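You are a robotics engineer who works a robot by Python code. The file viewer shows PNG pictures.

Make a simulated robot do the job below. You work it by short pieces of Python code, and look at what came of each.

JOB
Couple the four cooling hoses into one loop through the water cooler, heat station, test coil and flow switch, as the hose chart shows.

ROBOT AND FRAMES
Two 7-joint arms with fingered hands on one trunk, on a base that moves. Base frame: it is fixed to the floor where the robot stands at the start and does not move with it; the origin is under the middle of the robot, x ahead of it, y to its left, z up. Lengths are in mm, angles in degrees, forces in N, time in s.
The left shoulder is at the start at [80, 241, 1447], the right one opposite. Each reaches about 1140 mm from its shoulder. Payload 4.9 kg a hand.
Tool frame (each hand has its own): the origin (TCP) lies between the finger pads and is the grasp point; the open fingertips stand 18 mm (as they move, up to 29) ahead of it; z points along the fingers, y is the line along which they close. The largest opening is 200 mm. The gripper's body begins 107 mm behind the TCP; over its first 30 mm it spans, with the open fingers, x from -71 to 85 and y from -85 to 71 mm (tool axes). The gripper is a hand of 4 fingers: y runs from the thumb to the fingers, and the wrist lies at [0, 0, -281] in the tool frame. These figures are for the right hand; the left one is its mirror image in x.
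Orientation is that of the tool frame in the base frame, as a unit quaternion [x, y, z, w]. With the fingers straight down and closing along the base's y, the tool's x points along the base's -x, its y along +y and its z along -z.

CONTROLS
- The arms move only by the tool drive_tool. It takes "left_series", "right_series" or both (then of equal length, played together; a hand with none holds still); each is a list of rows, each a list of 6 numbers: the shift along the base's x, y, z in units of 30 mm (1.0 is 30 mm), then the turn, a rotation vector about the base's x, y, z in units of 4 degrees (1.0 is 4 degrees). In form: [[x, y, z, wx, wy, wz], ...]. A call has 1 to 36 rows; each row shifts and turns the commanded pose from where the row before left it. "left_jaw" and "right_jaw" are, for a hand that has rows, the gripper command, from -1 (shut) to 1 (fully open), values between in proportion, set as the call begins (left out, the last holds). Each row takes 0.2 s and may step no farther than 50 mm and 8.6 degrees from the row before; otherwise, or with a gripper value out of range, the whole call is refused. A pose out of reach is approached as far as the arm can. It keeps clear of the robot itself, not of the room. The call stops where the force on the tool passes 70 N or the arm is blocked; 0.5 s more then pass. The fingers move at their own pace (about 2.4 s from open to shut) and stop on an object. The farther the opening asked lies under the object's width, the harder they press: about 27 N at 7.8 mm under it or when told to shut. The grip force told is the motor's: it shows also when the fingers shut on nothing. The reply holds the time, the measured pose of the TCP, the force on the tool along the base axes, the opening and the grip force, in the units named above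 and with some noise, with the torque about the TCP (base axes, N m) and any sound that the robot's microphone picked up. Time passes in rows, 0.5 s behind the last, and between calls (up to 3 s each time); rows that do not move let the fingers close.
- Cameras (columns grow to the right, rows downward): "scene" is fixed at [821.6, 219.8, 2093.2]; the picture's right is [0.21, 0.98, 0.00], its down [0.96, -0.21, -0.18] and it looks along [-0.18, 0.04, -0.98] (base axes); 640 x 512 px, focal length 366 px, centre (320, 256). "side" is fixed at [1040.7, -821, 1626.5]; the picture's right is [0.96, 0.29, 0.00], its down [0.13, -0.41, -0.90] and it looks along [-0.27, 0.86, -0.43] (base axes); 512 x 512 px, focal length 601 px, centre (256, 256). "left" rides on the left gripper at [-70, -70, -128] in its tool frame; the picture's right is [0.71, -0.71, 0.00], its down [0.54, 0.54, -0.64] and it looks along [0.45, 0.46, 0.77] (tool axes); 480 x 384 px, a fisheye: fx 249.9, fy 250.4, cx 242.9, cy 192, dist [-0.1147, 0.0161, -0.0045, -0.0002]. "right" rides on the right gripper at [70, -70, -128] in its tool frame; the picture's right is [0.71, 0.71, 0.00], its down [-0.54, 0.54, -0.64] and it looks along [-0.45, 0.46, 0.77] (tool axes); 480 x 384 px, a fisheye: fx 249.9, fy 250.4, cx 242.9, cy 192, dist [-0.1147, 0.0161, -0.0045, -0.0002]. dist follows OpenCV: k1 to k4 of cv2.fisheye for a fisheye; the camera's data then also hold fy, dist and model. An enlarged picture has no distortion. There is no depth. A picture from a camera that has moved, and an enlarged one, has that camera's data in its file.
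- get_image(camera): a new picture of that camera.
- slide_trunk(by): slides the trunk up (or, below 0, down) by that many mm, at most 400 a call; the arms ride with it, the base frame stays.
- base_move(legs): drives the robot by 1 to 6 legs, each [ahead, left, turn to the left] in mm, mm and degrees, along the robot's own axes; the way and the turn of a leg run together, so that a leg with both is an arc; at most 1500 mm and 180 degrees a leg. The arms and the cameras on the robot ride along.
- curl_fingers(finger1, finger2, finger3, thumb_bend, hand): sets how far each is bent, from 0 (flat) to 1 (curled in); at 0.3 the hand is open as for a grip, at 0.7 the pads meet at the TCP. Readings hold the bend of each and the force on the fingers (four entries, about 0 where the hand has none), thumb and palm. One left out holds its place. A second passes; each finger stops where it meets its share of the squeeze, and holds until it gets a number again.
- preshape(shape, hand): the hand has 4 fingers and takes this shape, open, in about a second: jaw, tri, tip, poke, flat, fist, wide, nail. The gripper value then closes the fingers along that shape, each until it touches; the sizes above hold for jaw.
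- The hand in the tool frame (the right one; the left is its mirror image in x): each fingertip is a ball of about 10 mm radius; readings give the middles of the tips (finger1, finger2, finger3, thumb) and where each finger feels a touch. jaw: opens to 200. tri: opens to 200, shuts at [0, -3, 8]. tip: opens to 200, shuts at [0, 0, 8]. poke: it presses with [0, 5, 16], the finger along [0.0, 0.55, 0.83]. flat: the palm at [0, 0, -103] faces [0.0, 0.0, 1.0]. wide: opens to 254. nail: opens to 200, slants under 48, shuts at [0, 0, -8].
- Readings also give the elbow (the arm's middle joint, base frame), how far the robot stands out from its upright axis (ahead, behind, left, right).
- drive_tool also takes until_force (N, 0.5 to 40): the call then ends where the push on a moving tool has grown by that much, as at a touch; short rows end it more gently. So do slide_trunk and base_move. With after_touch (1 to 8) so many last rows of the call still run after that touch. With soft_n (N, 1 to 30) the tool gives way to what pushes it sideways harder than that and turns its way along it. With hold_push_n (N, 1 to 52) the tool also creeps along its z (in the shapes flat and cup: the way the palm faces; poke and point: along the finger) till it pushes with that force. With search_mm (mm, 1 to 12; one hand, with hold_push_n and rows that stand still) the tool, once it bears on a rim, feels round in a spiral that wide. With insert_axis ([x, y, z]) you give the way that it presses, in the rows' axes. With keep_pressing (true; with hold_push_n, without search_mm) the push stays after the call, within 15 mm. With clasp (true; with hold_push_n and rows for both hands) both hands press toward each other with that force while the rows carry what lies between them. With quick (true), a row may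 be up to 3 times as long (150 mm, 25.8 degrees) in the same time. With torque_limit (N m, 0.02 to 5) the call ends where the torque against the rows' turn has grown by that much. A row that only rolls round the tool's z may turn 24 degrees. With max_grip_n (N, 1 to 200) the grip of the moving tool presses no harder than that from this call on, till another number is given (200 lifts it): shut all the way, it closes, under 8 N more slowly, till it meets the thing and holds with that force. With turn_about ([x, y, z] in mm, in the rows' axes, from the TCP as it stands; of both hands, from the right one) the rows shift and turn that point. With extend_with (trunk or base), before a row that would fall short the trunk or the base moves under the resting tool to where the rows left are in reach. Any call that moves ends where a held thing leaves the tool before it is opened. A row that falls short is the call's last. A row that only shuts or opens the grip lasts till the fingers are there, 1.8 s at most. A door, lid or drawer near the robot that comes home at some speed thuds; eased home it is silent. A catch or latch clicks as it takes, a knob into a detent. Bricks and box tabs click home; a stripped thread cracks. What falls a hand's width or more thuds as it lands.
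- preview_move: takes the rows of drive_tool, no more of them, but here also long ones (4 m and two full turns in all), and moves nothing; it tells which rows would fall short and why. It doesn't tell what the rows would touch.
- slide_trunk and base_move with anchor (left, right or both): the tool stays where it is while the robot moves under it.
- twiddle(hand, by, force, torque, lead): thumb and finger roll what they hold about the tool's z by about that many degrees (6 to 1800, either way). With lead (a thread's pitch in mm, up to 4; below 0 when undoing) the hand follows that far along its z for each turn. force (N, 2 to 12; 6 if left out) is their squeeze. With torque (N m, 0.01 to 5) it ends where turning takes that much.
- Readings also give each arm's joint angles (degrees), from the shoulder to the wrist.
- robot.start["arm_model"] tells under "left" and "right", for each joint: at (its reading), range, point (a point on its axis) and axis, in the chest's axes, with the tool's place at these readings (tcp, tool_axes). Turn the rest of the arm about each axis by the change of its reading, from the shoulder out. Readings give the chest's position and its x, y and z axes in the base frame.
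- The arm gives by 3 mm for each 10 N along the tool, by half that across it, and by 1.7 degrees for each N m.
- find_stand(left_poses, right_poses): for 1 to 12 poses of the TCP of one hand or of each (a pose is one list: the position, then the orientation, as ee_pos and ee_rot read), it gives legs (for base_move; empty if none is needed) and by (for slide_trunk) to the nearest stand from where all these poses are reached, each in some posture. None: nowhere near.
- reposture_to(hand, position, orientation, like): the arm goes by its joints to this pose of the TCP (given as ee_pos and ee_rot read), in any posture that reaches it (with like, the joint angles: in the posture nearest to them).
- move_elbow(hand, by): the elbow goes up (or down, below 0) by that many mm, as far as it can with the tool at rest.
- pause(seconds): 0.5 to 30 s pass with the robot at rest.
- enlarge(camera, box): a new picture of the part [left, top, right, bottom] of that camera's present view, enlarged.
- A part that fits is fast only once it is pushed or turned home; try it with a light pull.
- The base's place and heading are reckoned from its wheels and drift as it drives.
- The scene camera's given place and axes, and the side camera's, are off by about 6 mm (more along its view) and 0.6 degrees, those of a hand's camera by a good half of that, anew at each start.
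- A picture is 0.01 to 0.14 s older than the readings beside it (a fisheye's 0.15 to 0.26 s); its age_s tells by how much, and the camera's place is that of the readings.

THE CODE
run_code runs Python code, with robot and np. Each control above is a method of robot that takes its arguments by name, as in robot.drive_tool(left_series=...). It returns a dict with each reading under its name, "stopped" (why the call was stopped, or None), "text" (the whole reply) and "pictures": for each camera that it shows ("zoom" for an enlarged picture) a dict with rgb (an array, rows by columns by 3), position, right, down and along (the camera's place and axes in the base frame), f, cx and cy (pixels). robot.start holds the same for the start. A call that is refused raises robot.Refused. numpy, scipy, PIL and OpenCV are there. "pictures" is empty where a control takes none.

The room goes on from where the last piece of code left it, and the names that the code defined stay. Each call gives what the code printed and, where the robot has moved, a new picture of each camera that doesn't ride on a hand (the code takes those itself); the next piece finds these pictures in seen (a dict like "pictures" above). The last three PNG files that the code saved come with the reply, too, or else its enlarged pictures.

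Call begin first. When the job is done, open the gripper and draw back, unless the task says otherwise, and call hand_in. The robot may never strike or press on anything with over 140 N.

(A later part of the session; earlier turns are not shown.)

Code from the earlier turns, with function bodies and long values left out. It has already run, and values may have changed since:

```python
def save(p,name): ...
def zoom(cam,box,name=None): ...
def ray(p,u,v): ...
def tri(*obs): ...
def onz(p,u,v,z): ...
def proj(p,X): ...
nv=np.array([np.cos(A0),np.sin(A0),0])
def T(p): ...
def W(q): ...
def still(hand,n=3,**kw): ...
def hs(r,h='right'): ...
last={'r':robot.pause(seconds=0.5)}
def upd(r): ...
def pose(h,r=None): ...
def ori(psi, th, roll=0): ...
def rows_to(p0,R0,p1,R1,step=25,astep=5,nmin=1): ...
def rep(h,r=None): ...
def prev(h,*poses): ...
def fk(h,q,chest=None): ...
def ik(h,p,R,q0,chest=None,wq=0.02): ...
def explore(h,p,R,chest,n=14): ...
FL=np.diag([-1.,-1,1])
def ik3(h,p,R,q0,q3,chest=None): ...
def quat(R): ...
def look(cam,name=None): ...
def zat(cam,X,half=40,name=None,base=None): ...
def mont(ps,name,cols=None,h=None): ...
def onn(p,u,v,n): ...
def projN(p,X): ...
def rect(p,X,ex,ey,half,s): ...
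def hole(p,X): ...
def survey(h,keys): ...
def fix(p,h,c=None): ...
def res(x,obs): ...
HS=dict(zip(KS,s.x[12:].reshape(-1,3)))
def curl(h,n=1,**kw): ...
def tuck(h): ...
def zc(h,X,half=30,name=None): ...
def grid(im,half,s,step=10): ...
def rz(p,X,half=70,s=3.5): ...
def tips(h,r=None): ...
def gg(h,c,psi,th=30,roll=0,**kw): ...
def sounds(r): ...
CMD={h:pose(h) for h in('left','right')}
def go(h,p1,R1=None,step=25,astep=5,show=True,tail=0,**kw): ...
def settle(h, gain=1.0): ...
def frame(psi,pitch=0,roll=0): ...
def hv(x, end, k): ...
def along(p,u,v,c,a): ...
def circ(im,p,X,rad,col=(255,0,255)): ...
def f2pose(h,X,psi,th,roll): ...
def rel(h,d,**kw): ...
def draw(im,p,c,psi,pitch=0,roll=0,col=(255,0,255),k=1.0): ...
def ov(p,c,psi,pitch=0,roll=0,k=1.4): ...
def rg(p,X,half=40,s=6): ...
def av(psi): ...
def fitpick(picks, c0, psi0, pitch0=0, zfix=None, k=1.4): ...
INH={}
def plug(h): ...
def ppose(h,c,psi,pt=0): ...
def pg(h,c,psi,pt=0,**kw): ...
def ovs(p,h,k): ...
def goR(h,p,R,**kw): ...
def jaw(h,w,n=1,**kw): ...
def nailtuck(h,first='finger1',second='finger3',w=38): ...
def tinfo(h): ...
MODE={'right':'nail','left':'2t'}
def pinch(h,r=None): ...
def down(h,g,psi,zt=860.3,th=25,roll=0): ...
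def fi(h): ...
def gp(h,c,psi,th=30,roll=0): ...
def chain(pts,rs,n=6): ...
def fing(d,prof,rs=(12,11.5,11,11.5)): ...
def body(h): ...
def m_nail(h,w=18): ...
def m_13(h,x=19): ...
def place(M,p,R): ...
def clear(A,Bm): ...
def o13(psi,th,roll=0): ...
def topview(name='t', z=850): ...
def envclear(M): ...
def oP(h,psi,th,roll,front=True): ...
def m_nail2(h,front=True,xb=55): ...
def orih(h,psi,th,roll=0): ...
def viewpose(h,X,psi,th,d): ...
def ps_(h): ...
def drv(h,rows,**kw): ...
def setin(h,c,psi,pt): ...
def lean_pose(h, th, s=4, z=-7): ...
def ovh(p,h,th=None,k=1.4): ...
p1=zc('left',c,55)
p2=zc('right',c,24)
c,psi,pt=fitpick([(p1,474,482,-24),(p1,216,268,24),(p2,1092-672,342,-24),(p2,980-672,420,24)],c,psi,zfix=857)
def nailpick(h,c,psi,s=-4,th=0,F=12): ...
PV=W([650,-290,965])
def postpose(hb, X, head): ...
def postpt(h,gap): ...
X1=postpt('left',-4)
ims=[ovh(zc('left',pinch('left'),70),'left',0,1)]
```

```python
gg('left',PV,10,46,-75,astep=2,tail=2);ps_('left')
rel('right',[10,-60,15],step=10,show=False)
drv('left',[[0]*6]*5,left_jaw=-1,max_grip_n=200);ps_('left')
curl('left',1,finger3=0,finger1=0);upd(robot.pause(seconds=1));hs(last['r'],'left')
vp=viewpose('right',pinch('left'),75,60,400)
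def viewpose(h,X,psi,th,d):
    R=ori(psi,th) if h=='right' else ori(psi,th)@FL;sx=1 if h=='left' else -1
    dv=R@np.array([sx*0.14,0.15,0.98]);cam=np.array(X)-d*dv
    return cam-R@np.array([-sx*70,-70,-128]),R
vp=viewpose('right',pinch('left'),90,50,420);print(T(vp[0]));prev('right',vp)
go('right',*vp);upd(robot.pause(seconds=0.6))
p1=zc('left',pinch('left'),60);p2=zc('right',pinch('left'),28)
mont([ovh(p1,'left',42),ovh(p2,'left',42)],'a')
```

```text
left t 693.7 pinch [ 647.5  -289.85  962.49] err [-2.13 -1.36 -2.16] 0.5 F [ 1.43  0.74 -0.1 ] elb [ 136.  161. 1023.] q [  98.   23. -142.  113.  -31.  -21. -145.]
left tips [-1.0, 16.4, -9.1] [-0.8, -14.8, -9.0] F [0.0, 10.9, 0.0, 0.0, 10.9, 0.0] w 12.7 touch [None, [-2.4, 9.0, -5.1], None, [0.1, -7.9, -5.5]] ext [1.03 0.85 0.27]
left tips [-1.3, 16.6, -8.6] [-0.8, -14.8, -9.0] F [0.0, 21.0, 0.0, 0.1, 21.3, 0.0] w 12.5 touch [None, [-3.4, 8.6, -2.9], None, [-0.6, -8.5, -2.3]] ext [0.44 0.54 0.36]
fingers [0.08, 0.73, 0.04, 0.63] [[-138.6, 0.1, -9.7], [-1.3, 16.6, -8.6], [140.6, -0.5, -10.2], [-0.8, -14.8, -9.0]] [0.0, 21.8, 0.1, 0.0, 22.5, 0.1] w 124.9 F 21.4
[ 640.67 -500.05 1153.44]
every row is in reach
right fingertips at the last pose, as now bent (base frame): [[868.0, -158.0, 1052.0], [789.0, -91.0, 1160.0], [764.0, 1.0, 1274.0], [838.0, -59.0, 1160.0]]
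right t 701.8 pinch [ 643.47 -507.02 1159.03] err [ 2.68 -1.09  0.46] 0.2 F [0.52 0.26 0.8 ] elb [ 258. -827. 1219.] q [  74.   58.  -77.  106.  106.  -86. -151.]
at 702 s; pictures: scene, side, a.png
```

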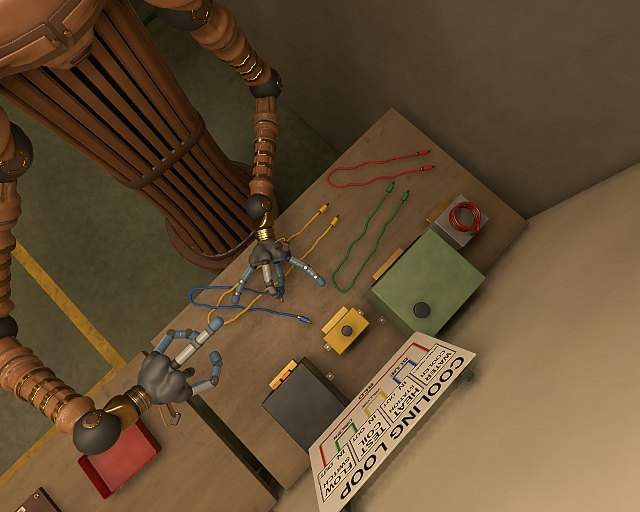

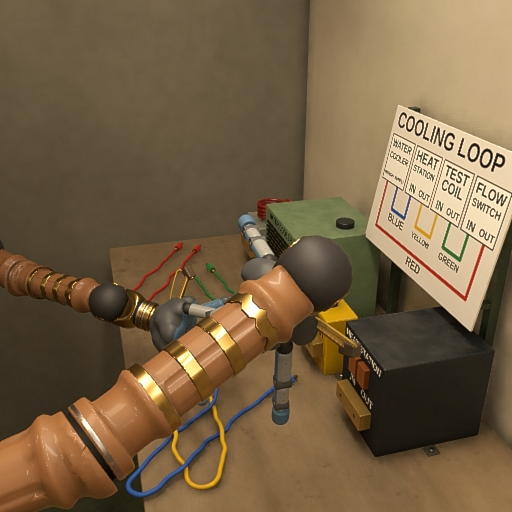

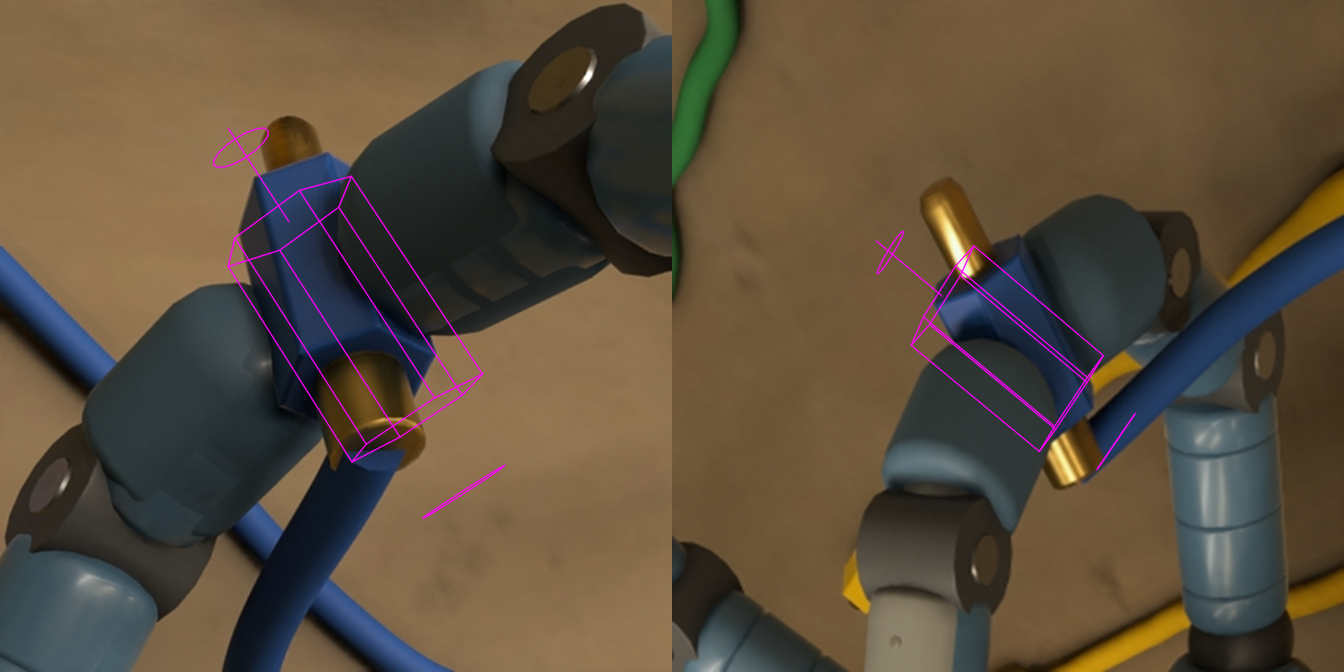

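```python
pp,R=pose('left');c_,a_=lean_pose('left',70);a=T(R@a_)
c1,psi1,pt1=fitpick([(p1,378,445,-24),(p1,291,143,24),(p2,1072-672,478,-24),(p2,943-672,200,24)],pp+R@c_,np.degrees(np.arctan2(a[1],a[0])))
setin('left',c1,psi1,pt1)
upd(robot.pause(seconds=3));ps_('left')
p1=zc('left',pinch('left'),60);p2=zc('right',pinch('left'),28)
mont([ovh(p1,'left'),ovh(p2,'left')],'a')
```

```text
fit [ 655.35 -291.16  963.1 ] [-16.34  -9.12] res 2.37
in hand [-4.61  0.07 -2.3 ] [-0.29  0.03  0.96] lean 73.4
left tips [-1.3, 16.6, -8.6] [-0.8, -14.8, -9.0] F [0.0, 22.2, 0.0, 0.1, 22.3, 0.1] w 124.9 touch [None, [-2.0, 8.5, -3.1], None, [-1.3, -7.1, -3.2]] ext [0.68 0.61 0.04]
at 705 s; pictures: scene, side, a.png
```

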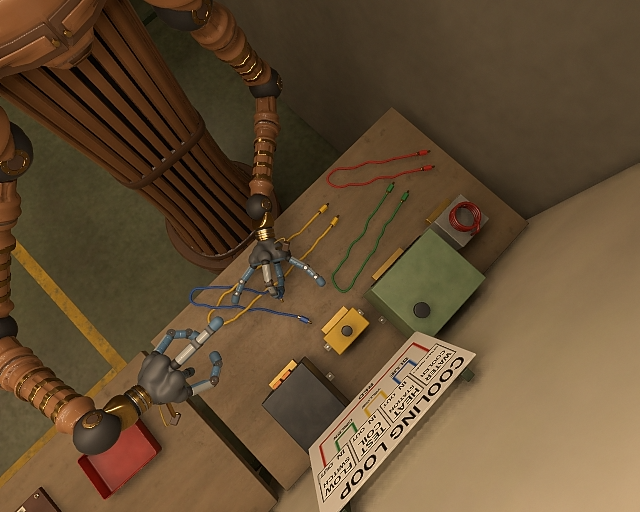

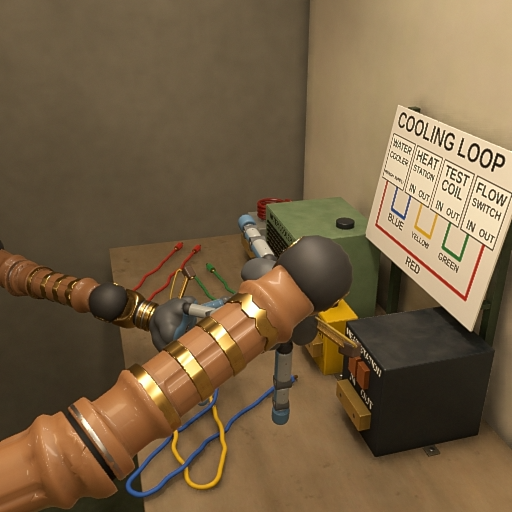

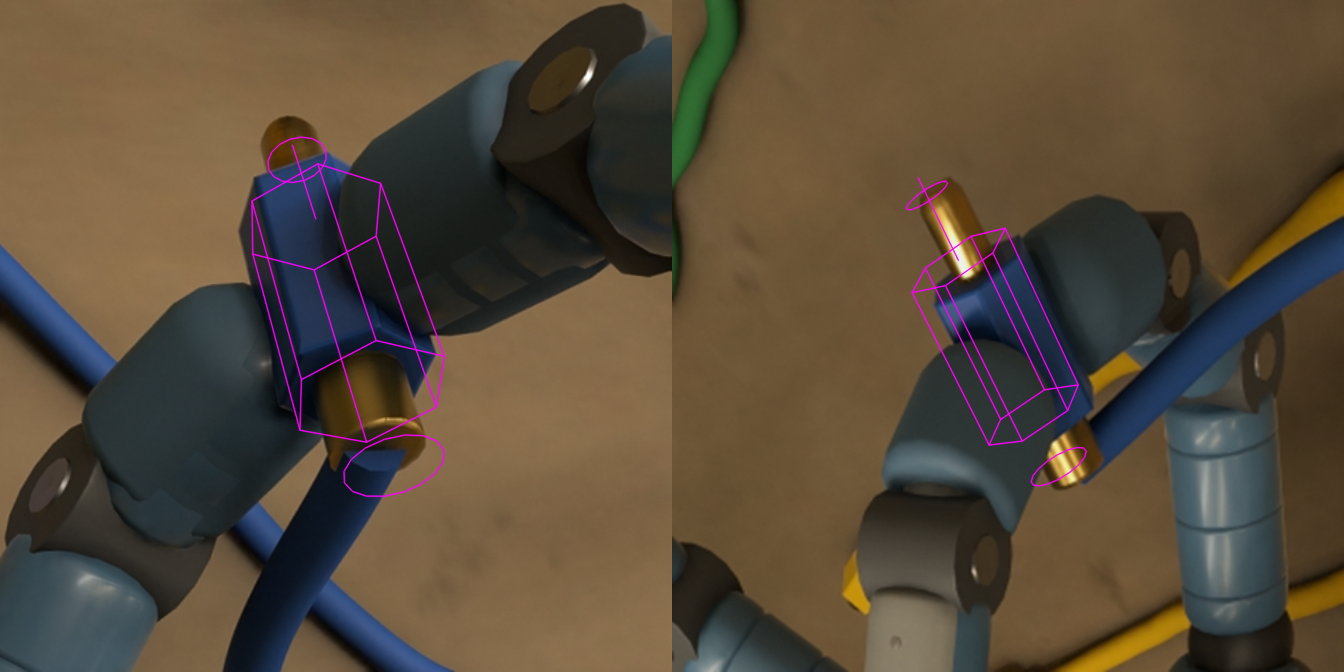

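```python
def prof(b):
    tab={0:[(57,-108),(96,-63),(123,-31),(140,-10)],0.3:[(57,-108),(86,-55),(107,-18),(110,8)],0.5:[(57,-108),(74,-50),(72,-13),(60,8)],0.6:[(57,-108),(66,-48),(51,-12),(35,8)],0.66:[(57,-108),(60,-47),(38,-11),(21,8)]}
    ks=sorted(tab);A=np.array([tab[k] for k in ks],float)
    return [(np.interp(b,ks,A[:,i,0]),np.interp(b,ks,A[:,i,1])) for i in range(4)]
def m_hand(h,bf,bb):
    pf=[(57,-108),(69,-50),(42,-16),(17,-8)];f=-1 if h=='left' else 1;rs=(12,11.5,11,12.5)
    return np.array(body(h)+fing((0,1),pf,rs)+fing((0,-1),pf,rs)+fing((f,0),prof(bf),rs)+fing((-f,0),prof(bb),rs))
def ppose(h,c,psi,pt=0,roll=0):
    # roll: palm turned that far from straight above towards the hand's own side
    c_,F_=INH[h];a=F_[:,0];y=np.array([0,1. if h=='left' else -1,0]);y=y-a*(a@y);y/=np.linalg.norm(y)
    R=frame(psi,pt,-roll if h=='left' else roll)@np.stack([a,y,np.cross(a,y)],1).T
    return np.array(c)-R@c_,R
def best(h,k,bfs=(0,0.5,0.55,0.58),bbs=(0.55,0.6,0.63)):
    o=[]
    for bf in bfs:
        for bb in bbs:
            M=m_hand(h,bf,bb);M=M[np.r_[0:17,17:33,35:51,53:89]]
            e=max([(envclear(place(M,*ppose(h,HS[k]-14*nv,0,0,ro))),ro) for ro in range(0,66,3)],key=lambda x:x[0][0][1]);o.append((e[0][0][1],bf,bb,e[1],e[0]))
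    return sorted(o,key=lambda x:-x[0])
for k in('heatIN','flowIN','RET','coilIN'):
    b=best('left',k);print(k,b[0],'\n    ',[x for x in b if x[1]>0][0])
P_=ppose('left',HS['heatIN']-45*nv,0,0,40);print(T(P_[0]),T(P_[1][:,2]));prev('left',P_,ppose('left',HS['heatIN']-10*nv,0,0,40))
```

```text
heatIN (4.6, 0, 0.6, 42, [('table', 4.6), ('b1', 8.6), ('heat', 24.9)]) 
     (1.4, 0.55, 0.6, 39, [('heat', 1.4), ('b1', 1.7), ('table', 2.8)])
flowIN (3.4, 0, 0.63, 36, [('table', 3.4), ('b2', 5.3), ('cool', 7.5)]) 
     (1.4, 0.55, 0.6, 39, [('flow', 1.4), ('b2', 1.7), ('table', 2.8)])
RET (1.2, 0, 0.55, 45, [('cool', 1.2), ('table', 3.2), ('b3', 11.5)]) 
     (0.4, 0.55, 0.55, 42, [('cool', 0.4), ('b3', 0.4), ('table', 1.5)])
coilIN (4.6, 0, 0.6, 42, [('table', 4.6), ('b4', 8.6), ('coilb', 24.9)]) 
     (1.4, 0.55, 0.6, 39, [('coilb', 1.4), ('b4', 1.7), ('table', 2.8)])
[ 777.89 -429.62  903.17] [ 0.96 -0.21 -0.2 ]
every row is in reach
left fingertips at the last pose, as now bent (base frame): [[894.0, 172.0, 1008.0], [901.0, 92.0, 895.0], [920.0, -13.0, 801.0], [913.0, 71.0, 914.0]]
at 705 s; pictures: scene, side
```

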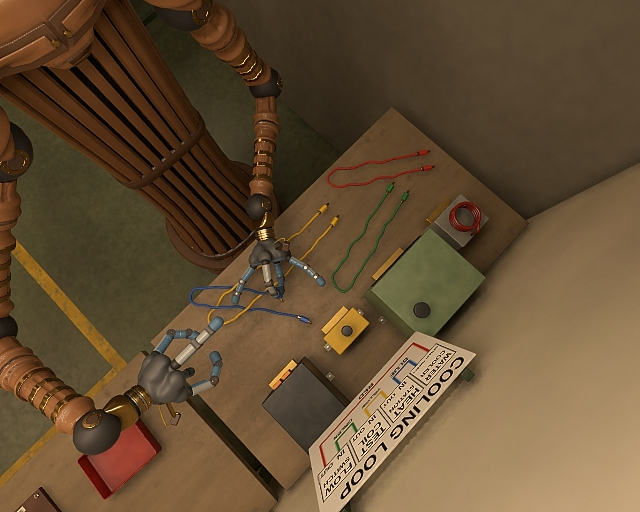

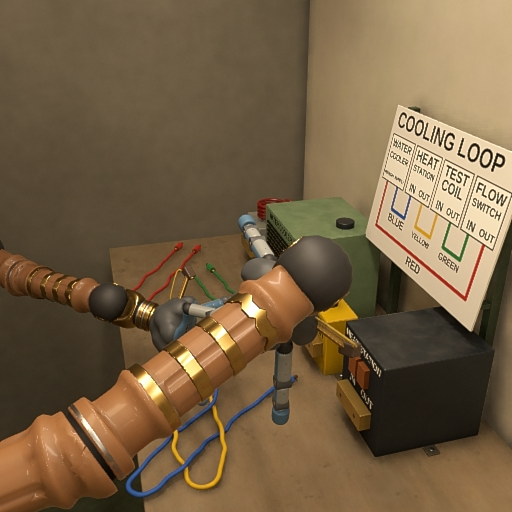

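```python
curl('left',1,finger3=0.6);upd(robot.pause(seconds=2));hs(last['r'],'left')
def pg(h,c,psi=0,pt=0,roll=42,**kw):
    r=go(h,*ppose(h,c,psi,pt,roll),show=False,**kw);cc,a,b=plug(h)
    print(h,'t',r['t'],'plug',T(cc),round(a,1),round(b,1),'F',T(r[h+'_ft_force']),'fing',r[h+'_finger forces'],'elb',T(r[h+'_elbow']).round(),'q',np.array(r[h+'_joint angles']).round());return r
vp=viewpose('right',HS['heatIN']-15*nv,70,58,400);print(T(vp[0]));go('right',*vp)
pg('left',W([720,-380,950]),step=10,astep=3)
pg('left',HS['heatIN']-55*nv+[0,0,15],step=10)
pg('left',HS['heatIN']-42*nv,step=5,until_force=6);settle('left',0.7);upd(robot.pause(seconds=0.6))
p1=zc('left',HS['heatIN']-25*nv,60);p2=zc('right',HS['heatIN']-25*nv,30)
mont([ovs(p1,'left','heatIN'),ovs(p2,'left','heatIN')],'a');print(T(plug('left')[0]),plug('left')[1:]);ps_('left')
```

```text
fingers [0.08, 0.73, 0.38, 0.63] [[-138.6, 0.1, -9.7], [-1.3, 16.6, -8.6], [88.3, 0.3, 12.4], [-0.8, -14.8, -9.0]] [0.0, 22.1, 0.0, 0.0, 22.2, 0.0] w 124.9 F 21.8
[ 723.57 -626.28 1058.77]
right t 710.8 pinch [ 720.88 -632.39 1064.25] err [-0.58  0.09  1.23] 0.3 F [-0.08 -0.31  0.6 ] elb [ 226. -806. 1175.] q [  78.   51.  -75.   86.  104.  -79. -162.]
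left t 713.9 plug [ 719.09 -380.98  948.51] -0.0 -0.2 F [ 0.83  0.18 -0.7 ] fing [0.0, 22.2, 0.0, 0.1, 22.0, 0.1] elb [ 150.  -35. 1000.] q [  71.   -3. -114.   94.  -64.  -35. -164.]
left t 716.0 plug [ 766.75 -428.61  920.51] -0.1 -0.4 F [ 0.7  -0.57  0.  ] fing [0.0, 22.4, 0.1, 0.0, 22.1, 0.0] elb [ 150. -146. 1033.] q [  85.  -19. -113.   80.  -80.  -20. -162.]
  >> ["stopped in row 3 (left hand): the force on the tool changed by as much as was asked; the commanded pose now lies on the row's line, as far along as the tool got"]
left t 717.1 plug [ 770.91 -430.67  915.  ] -0.2 -0.6 F [ 1.06 -0.57  3.6 ] fing [0.0, 22.6, 3.1, 0.0, 22.0, 0.1] elb [ 151. -151. 1031.] q [  86.  -20. -113.   79.  -81.  -19. -161.]
settle [-0.17  0.47 -0.2 ] -> [-0.03  0.5   0.3 ] 0.28
[ 770.94 -430.24  915.3 ] (np.float64(-0.02844012070612353), np.float64(-0.49903513768655244))
left tips [0.5, 16.3, -8.4] [-0.8, -14.8, -9.0] F [0.0, 22.5, 2.7, 0.1, 22.2, 0.0] w 124.9 touch [None, [-1.3, 9.0, -2.5], [84.5, 4.7, -7.5], [-1.2, -7.3, -3.2]] ext [ 0.39 -0.06  3.77]
at 719 s; pictures: scene, side, a.png
```

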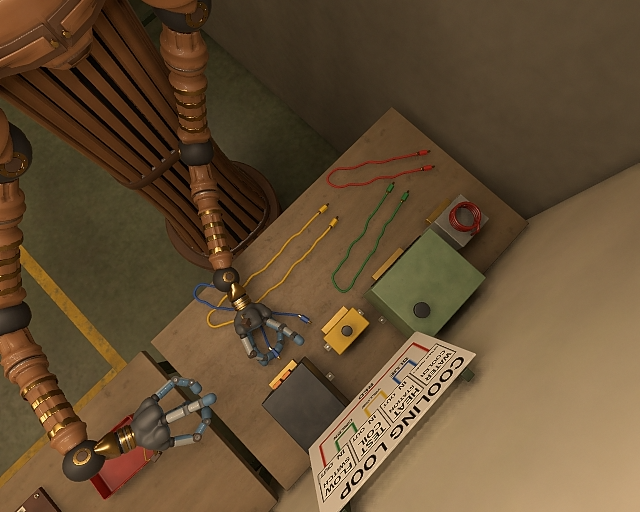

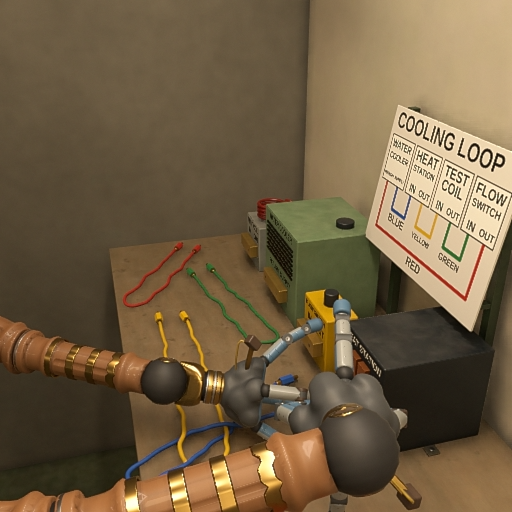

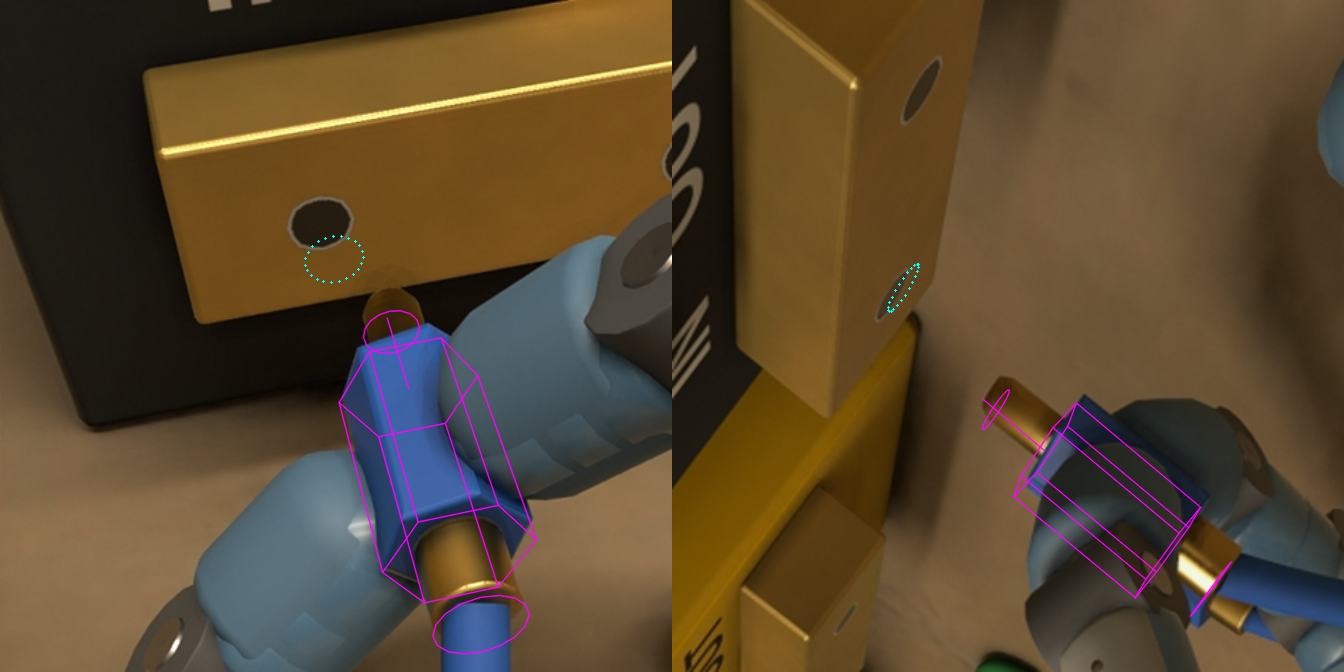

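```python
def anchor(p,X,u,v,k=1.4):
    o,d=ray(p,u/k,v/k);e=np.array(X)-o;sft=e-d*(e@d);print('  camera shift',T(sft));return dict(p,position=o+sft)
q1=anchor(p1,HS['heatIN'],321,223);q2=anchor(p2,HS['heatIN'],226,292)
c1,psi1,pt1=fitpick([(q1,392,312,24),(q1,475,608,-24),(q2,331,397,24),(q2,543,583,-24)],*plug('left'))
print('old',T(plug('left')[0]));setin('left',c1,psi1,pt1)
rel('left',[0,0,8],step=4,show=False)
def curlto(h,**kw):
    idx={'finger1':0,'finger2':1,'finger3':2,'thumb_bend':3}
    for i in range(6):
        r=curl(h,1,**kw)
        if all(abs(r[h+'_bend'][idx[k]]-v)<0.02 for k,v in kw.items()):break
    print('bend',r[h+'_bend'],r[h+'_fingertips'],r[h+'_finger forces'])
curlto('left',finger3=0.6)
pg('left',HS['heatIN']-36*nv+[0,0,6],step=4,until_force=5)
pg('left',HS['heatIN']-35*nv,step=2,until_force=5);settle('left',0.7);upd(robot.pause(seconds=0.6))
p1=zc('left',HS['heatIN']-22*nv,55);p2=zc('right',HS['heatIN']-25*nv,26)
mont([ovs(p1,'left','heatIN'),ovs(p2,'left','heatIN')],'a');print(T(plug('left')[0]),plug('left')[1:]);ps_('left')
```

```text
camera shift [-3.64 -0.92 -4.37]
  camera shift [-0.32 -0.38 -1.01]
fit [ 770.51 -431.36  912.29] [-1.55 -0.22] res 1.02
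old [ 770.94 -430.24  915.3 ]
in hand [-1.62  1.24 -1.87] [-0.27  0.01  0.96] lean 74.2
bend [0.08, 0.72, 0.6, 0.62] [[-138.6, 0.1, -9.7], [0.6, 17.3, -7.4], [35.2, -0.1, 8.1], [0.0, -11.5, -10.7]] [0.0, 24.7, 0.0, 0.1, 24.6, 0.0]
left t 725.5 plug [ 784.88 -423.49  913.91] -0.0 -0.0 F [-1.08 -0.01  0.3 ] fing [0.1, 25.1, 0.0, 0.0, 24.6, 0.0] elb [ 161. -163. 1039.] q [  89.  -22. -113.   77.  -86.  -18. -159.]
left t 726.6 plug [ 786.23 -424.51  906.32] 0.4 0.1 F [-0.88 -0.26  1.  ] fing [0.1, 25.1, 0.0, 0.0, 24.5, 0.0] elb [ 166. -166. 1036.] q [  90.  -22. -114.   75.  -90.  -19. -154.]
settle [-0.72  2.02 -0.9 ] -> [0.34 1.45 0.7 ] 0.3
[ 787.34 -424.85  907.8 ] (np.float64(-0.09584286344966182), np.float64(0.15200765060286303))
left tips [0.6, 17.3, -7.4] [-0.5, -9.8, -11.0] F [0.0, 25.1, 0.1, 0.0, 24.7, 0.0] w 124.4 touch [None, [1.6, 11.0, -8.0], None, [0.2, -4.0, -10.8]] ext [-0.95  0.3   0.88]
at 728 s; pictures: scene, side, a.png
```

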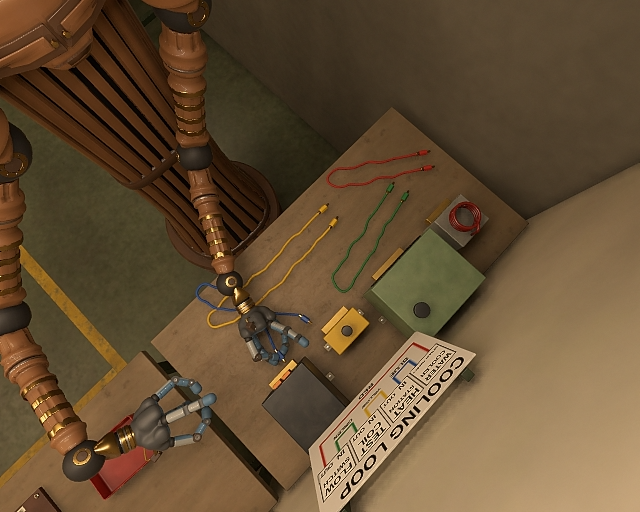

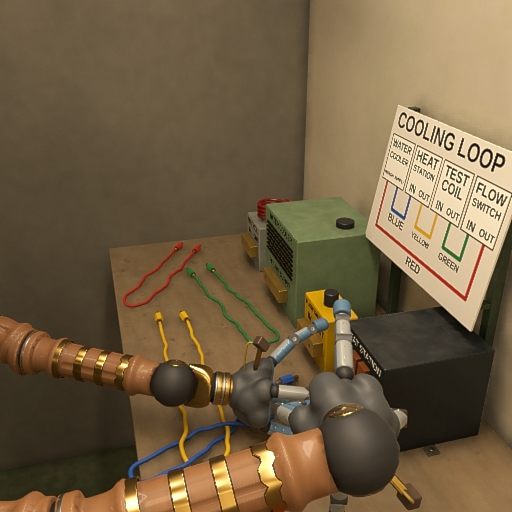

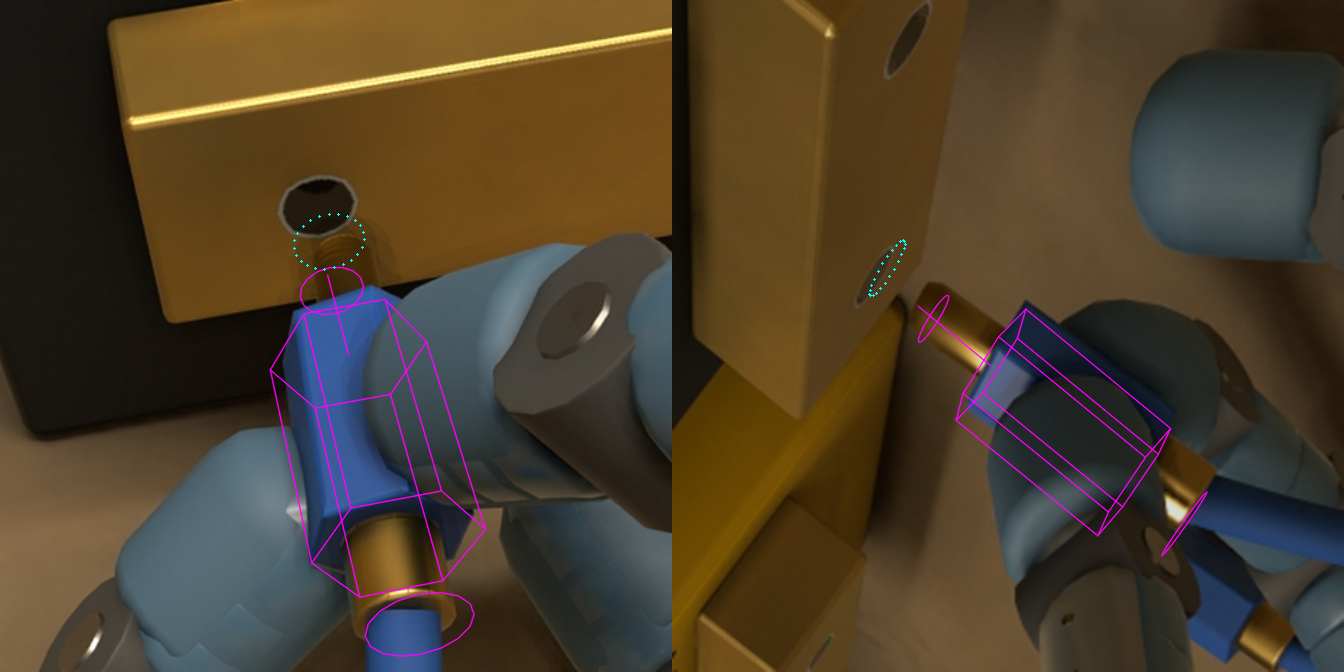

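```python
def remeas(h,k,a,b):
    # a,b: hole, stem tip, ferrule ring as picked in p1 and p2
    q1=anchor(p1,HS[k],*a[0]);q2=anchor(p2,HS[k],*b[0])
    old=plug(h);c1,psi1,pt1=fitpick([(q1,*a[1],24),(q1,*a[2],-24),(q2,*b[1],24),(q2,*b[2],-24)],*old)
    print('  old',T(old[0]),'tip off hole',T(c1+28*frame(psi1,pt1)[:,0]-HS[k]));setin(h,c1,psi1,pt1)
remeas('left','heatIN',[(317,207),(346,264),(404,612)],[(209,275),(268,303),(524,508)])
pg('left',HS['heatIN']-33*nv,step=2,astep=1.5,tail=1);settle('left',0.7);upd(robot.pause(seconds=0.5))
p1=zc('left',HS['heatIN']-22*nv,55);p2=zc('right',HS['heatIN']-25*nv,26)
mont([ovs(p1,'left','heatIN'),ovs(p2,'left','heatIN')],'a');print(T(plug('left')[0]),plug('left')[1:]);ps_('left')
```

```text
camera shift [-2.98 -0.73 -3.35]
  camera shift [-0.2  -0.49 -1.2 ]
fit [ 787.6  -426.34  904.32] [-4.39  3.53] res 0.64
  old [ 787.34 -424.85  907.8 ] tip off hole [-6.54 -2.19 -0.95]
in hand [ 1.77  2.45 -0.67] [-0.27 -0.09  0.96] lean 74.5
left t 729.6 plug [ 789.61 -425.01  909.19] -0.1 0.2 F [-0.88 -0.26 -0.4 ] fing [0.0, 24.9, 0.1, 0.0, 24.6, 0.0] elb [ 160. -191. 1049.] q [  89.  -25. -111.   76.  -84.  -22. -163.]
settle [0.57 1.4  2.29] -> [-1.05 -0.54 -0.41] 0.43
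[ 788.05 -426.31  906.3 ] (np.float64(0.39612100529275757), np.float64(-0.17728490229295993))
left tips [0.6, 17.3, -7.4] [-0.5, -9.8, -11.0] F [0.0, 24.8, 0.1, 0.0, 24.8, 0.0] w 124.4 touch [None, [1.7, 10.8, -7.5], None, [0.8, -5.3, -11.6]] ext [ 0.29 -0.19 -0.16]
at 731 s; pictures: scene, side, a.png
```

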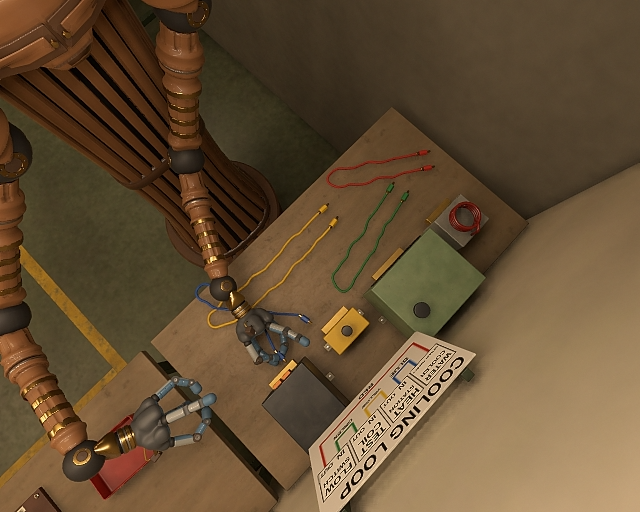

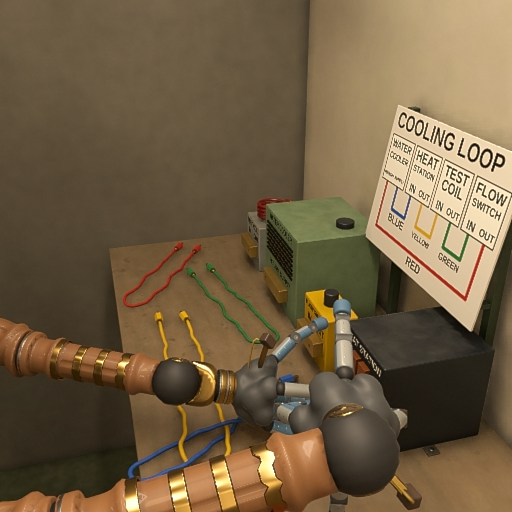

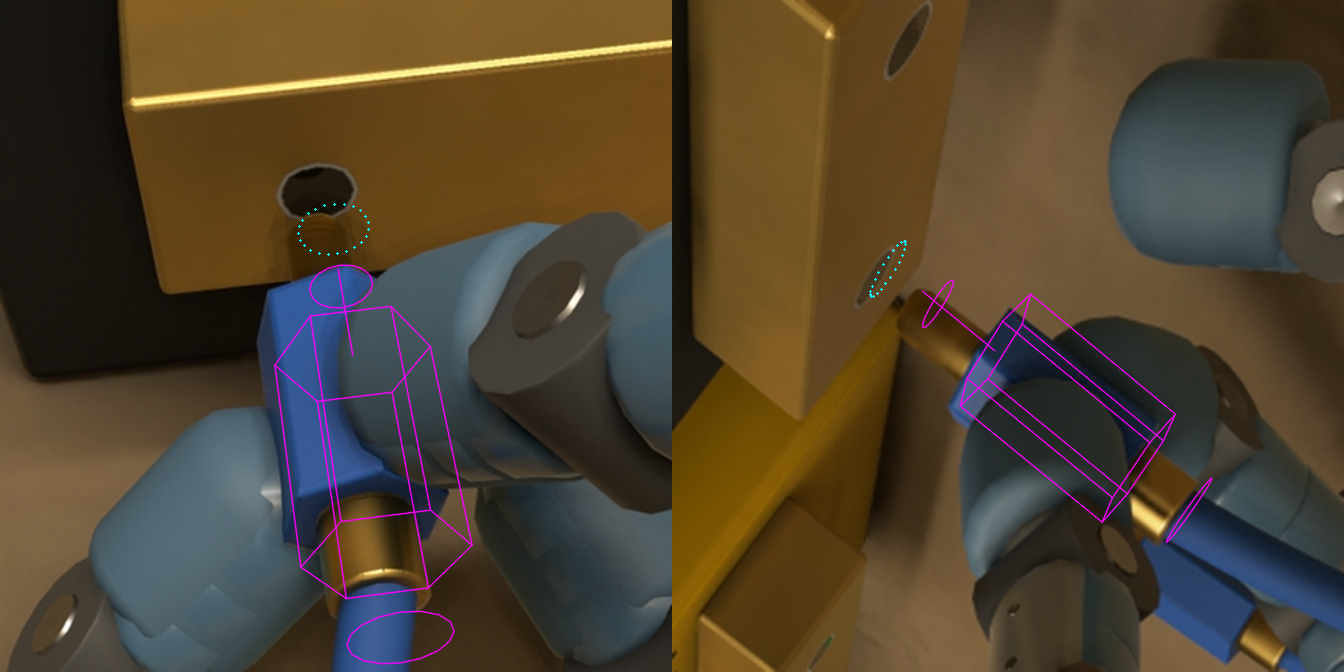

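```python
def st(h,tag=''):
    r=last['r'];print(tag,'depth',round(T(plug(h)[0])[0]+28-822,1),'lat',(T(plug(h)[0])-T(HS[CUR]))[1:],'F',T(r.get(h+'_mean force',r[h+'_ft_force'])),'fing',r[h+'_finger forces'],r[h+'_fingertips'][1],r[h+'_fingertips'][3])
CUR='heatIN'
r=rel('left',[22,0,0],step=1.0,until_force=6,show=False);st('left')
upd(robot.pause(seconds=0.5));st('left')
p1=zc('left',HS['heatIN']-18*nv,55);p2=zc('right',HS['heatIN']-20*nv,26)
mont([p1,p2],'a')
```

```text
>> ["stopped in row 17 (left hand): the force on the tool changed by as much as was asked; the commanded pose now lies on the row's line, as far along as the tool got"]
 depth 6.9 lat [-0.03  0.3 ] F [1.16 0.68 0.5 ] fing [0.0, 24.0, 0.0, 0.1, 24.2, 0.0] [1.7, 17.1, -7.1] [0.2, -9.6, -11.6]
 depth 6.9 lat [-0.11  0.2 ] F [ 1.92 -0.58  0.69] fing [0.0, 24.0, 0.1, 0.0, 24.2, 0.0] [1.7, 17.1, -7.1] [0.2, -9.6, -11.6]
at 735 s; pictures: scene, side, a.png
```

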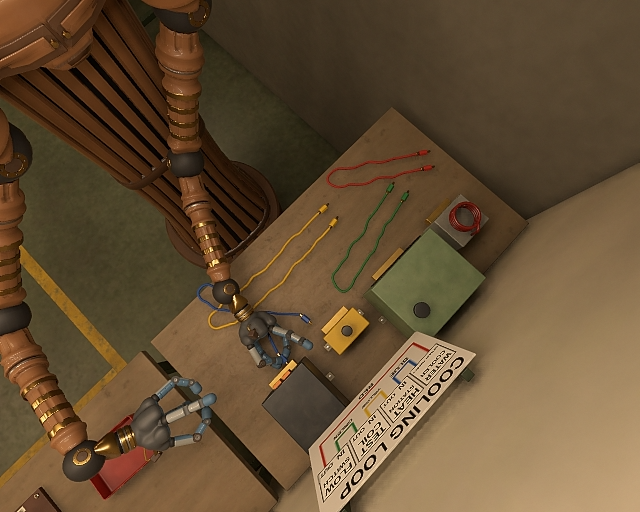

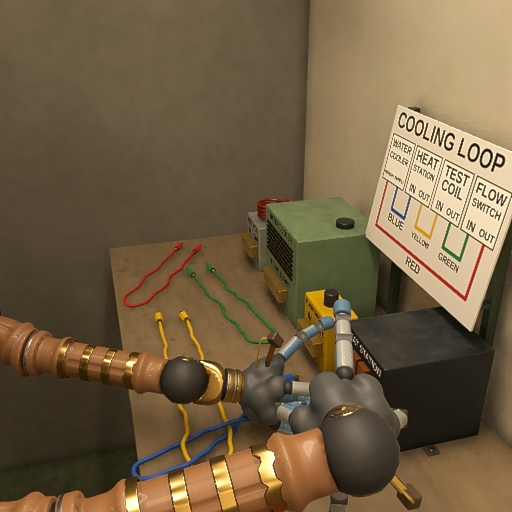

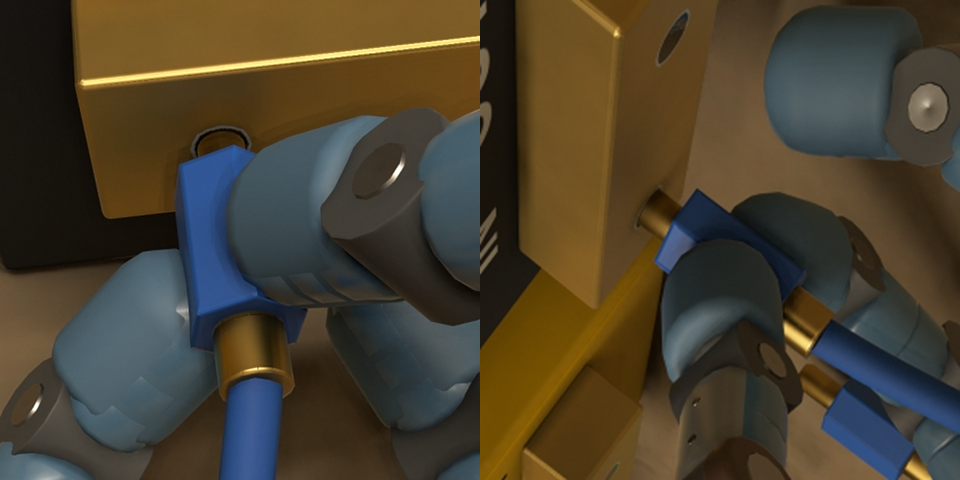

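```python
for i in range(8):
    r=rel('left',[1.8,0,0],step=0.9,tail=2,show=False);st('left',str(i))
    if T(r['left_mean force'])[0]<-22 or 'click' in r['text']:break
p1=zc('left',HS['heatIN']-18*nv,55);p2=zc('right',HS['heatIN']-20*nv,26)
mont([p1,p2],'a')
```

```text
0 depth 6.9 lat [-0.03  0.3 ] F [ 0.89 -0.33  0.64] fing [0.0, 24.0, 0.0, 0.0, 24.4, 0.1] [1.7, 17.1, -7.1] [0.2, -9.6, -11.6]
1 depth 7.3 lat [-0.03  0.5 ] F [-2.64  0.02 -0.2 ] fing [0.0, 25.1, 0.1, 0.0, 24.8, 0.0] [2.9, 17.1, -7.6] [0.2, -9.6, -11.6]
2 depth 9.3 lat [-0.16  0.4 ] F [-4.5  -0.33 -0.01] fing [0.1, 25.3, 0.0, 0.0, 25.2, 0.1] [2.9, 17.1, -7.6] [0.2, -9.6, -11.6]
3 depth 9.8 lat [-0.94  0.4 ] F [-8.08  1.05  0.06] fing [0.1, 26.8, 0.1, 0.0, 26.0, 0.1] [2.9, 17.1, -7.6] [0.2, -9.6, -11.6]
4 depth 10.6 lat [-0.85  0.7 ] F [-10.73   1.77   0.61] fing [0.0, 27.5, 0.1, 0.1, 26.9, 0.0] [2.3, 16.4, -8.4] [0.6, -9.8, -12.5]
5 depth 11.1 lat [-0.59 -0.7 ] F [-14.12   3.23   1.64] fing [0.0, 28.6, 0.1, 0.1, 28.1, 0.0] [3.4, 18.2, -7.7] [0.2, -8.8, -13.1]
6 depth 13.2 lat [-2.32  0.2 ] F [-17.05   3.74   1.82] fing [0.1, 29.5, 0.0, 0.0, 29.1, 0.0] [3.4, 18.2, -7.7] [0.2, -8.8, -13.1]
7 depth 14.2 lat [-1.3  0.8] F [-18.65   3.28   0.36] fing [0.0, 29.9, 0.1, 0.0, 28.8, 0.1] [3.4, 18.2, -7.7] [0.2, -8.8, -13.1]
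at 744 s; pictures: scene, side, a.png
```

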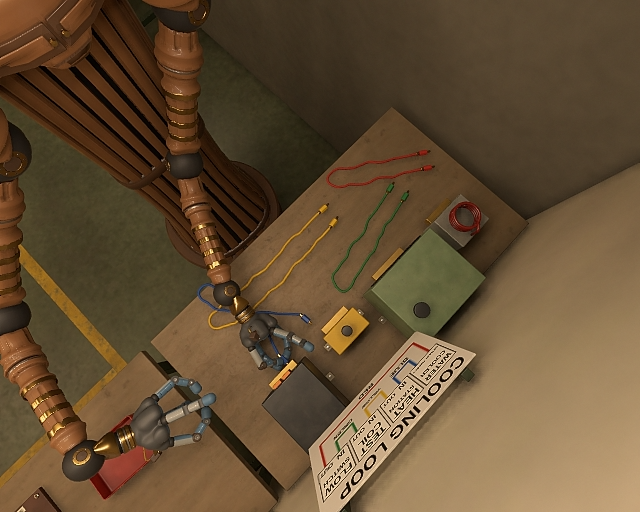

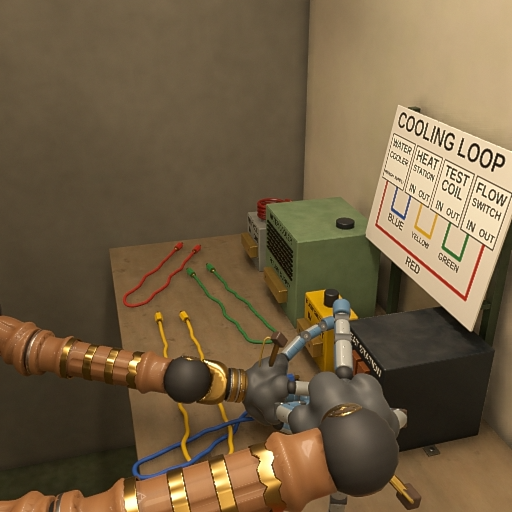

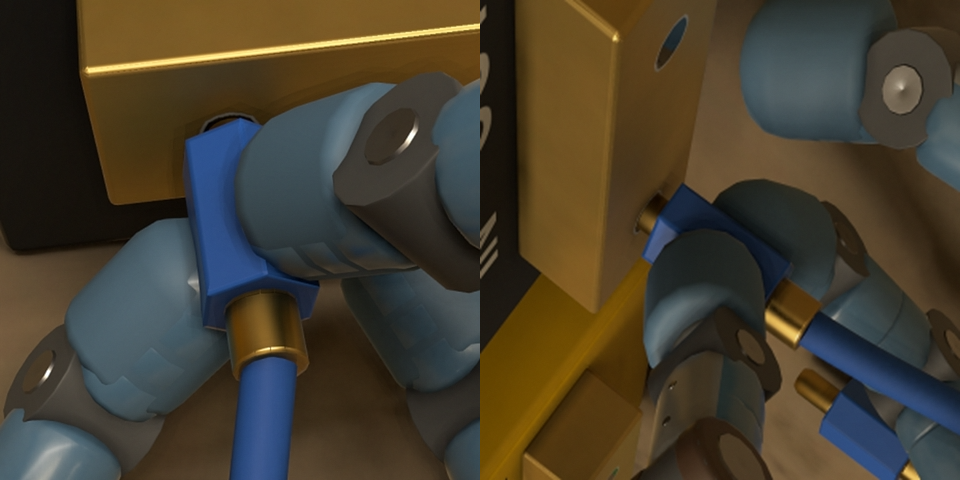

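```python
def pushin(h,Fmax=36,n=10,d=1.8):
    for i in range(n):
        F=T(last['r'].get(h+'_mean force',last['r'][h+'_ft_force']))
        r=rel(h,[d,np.clip(F[1]*0.15,-0.7,0.7),np.clip(F[2]*0.15,-0.7,0.7)],step=1.0,tail=2,show=False);st(h,str(i))
        if T(r[h+'_mean force'])[0]<-Fmax or 'click' in r['text'] or r['stopped']:break
    return r
r=pushin('left')
p1=zc('left',HS['heatIN']-18*nv,55);p2=zc('right',HS['heatIN']-20*nv,26)
mont([p1,p2],'a')
```

```text
0 depth 14.6 lat [-1.35  0.7 ] F [-21.56   2.42   1.95] fing [0.1, 30.2, 0.0, 0.1, 31.1, 0.0] [3.4, 18.2, -7.7] [0.0, -8.7, -14.7]
  >> ['heard: snap']
1 depth 18.6 lat [-2.96  0.6 ] F [-16.39   0.64   2.05] fing [0.0, 28.3, 0.1, 0.0, 29.5, 0.0] [3.4, 18.2, -7.7] [0.0, -8.7, -14.7]
2 depth 18.8 lat [-2.99  0.7 ] F [-20.16   1.67   1.54] fing [0.0, 29.8, 0.1, 0.1, 30.4, 0.1] [3.3, 18.1, -8.7] [0.0, -8.7, -14.7]
3 depth 19.0 lat [-2.88  0.8 ] F [-23.66   1.     1.75] fing [0.0, 30.7, 0.0, 0.0, 32.3, 0.0] [3.3, 18.1, -8.7] [0.0, -8.7, -14.7]
4 depth 18.5 lat [-1.47  0.5 ] F [-25.61   2.12   2.21] fing [0.0, 31.4, 0.1, 0.1, 32.6, 0.0] [3.3, 18.1, -8.7] [0.0, -8.7, -14.7]
5 depth 19.0 lat [-1.35  0.91] F [-29.32   1.98   0.38] fing [0.0, 32.4, 0.0, 0.0, 32.8, 0.0] [3.4, 18.1, -8.6] [0.2, -7.6, -15.3]
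6 depth 21.0 lat [-3.32  0.91] F [-31.88   1.49   2.15] fing [0.0, 33.0, 0.1, 0.1, 34.5, 0.0] [3.4, 18.1, -8.6] [0.1, -8.0, -16.2]
7 depth 22.9 lat [-2.41 -0.29] F [-33.33   1.61   2.22] fing [0.0, 33.2, 0.2, 0.1, 34.9, 0.1] [3.4, 18.1, -8.6] [0.1, -8.0, -16.2]
8 depth 23.0 lat [-2.38  0.61] F [-33.32   1.22   2.59] fing [0.0, 33.1, 0.6, 0.1, 35.2, 0.0] [5.3, 19.2, -8.9] [0.1, -8.0, -16.2]
9 depth 25.4 lat [-2.82  0.81] F [-34.8    1.58   2.88] fing [0.0, 33.4, 0.9, 0.1, 36.0, 0.0] [5.3, 19.2, -8.9] [0.1, -8.0, -16.2]
at 753 s; pictures: scene, side, a.png
```

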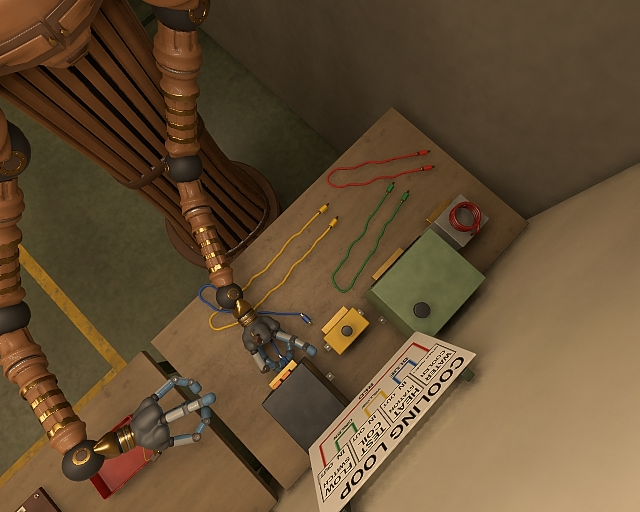

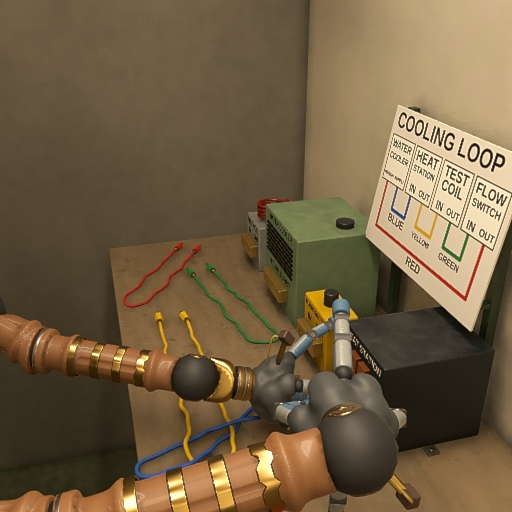

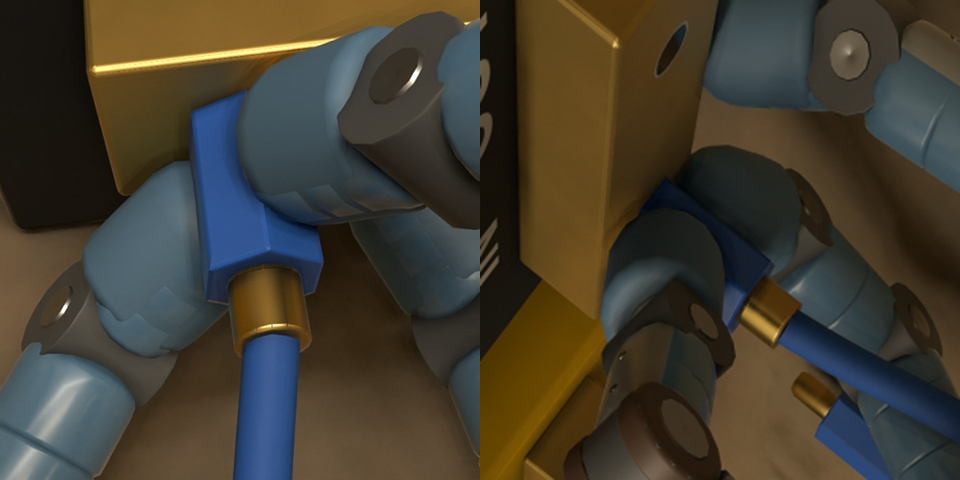

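```python
def pulltest(h,F=5):
    for i in range(16):
        Fn=T(last['r'].get(h+'_mean force',last['r'][h+'_ft_force']))[0]
        if Fn>F:break
        d=np.clip((F+1-Fn)*0.4,1.0,6);rel(h,[-d,0,0],step=1.5,tail=2,show=False)
    st(h,'pull')
pulltest('left')
ims=[zc('right',HS['heatIN']-20*nv,26)]
drv('left',[[0]*6]*4,max_grip_n=3);st('left');hs(last['r'],'left')
ims+=[zc('left',HS['heatIN']-18*nv,55)];mont(ims,'a')
```

```text
pull depth 21.2 lat [-1.19  1.7 ] F [ 5.53 -3.6  -0.92] fing [0.0, 20.0, 0.1, 0.0, 21.1, 0.1] [6.1, 17.9, -5.4] [-0.2, -9.2, -13.6]
 depth 21.1 lat [-0.56  1.5 ] F [ 5.19 -3.32 -0.66] fing [0.1, 12.6, 0.1, 0.0, 13.4, 0.1] [6.1, 17.9, -5.4] [-0.7, -10.2, -12.0]
fingers [0.08, 0.72, 0.6, 0.62] [[-138.6, 0.1, -9.7], [6.1, 17.9, -5.4], [35.2, -0.1, 8.1], [-0.7, -10.2, -12.0]] [0.1, 12.6, 0.1, 0.0, 13.4, 0.1] w 124.4 F 13.1
at 759 s; pictures: scene, side, a.png
```

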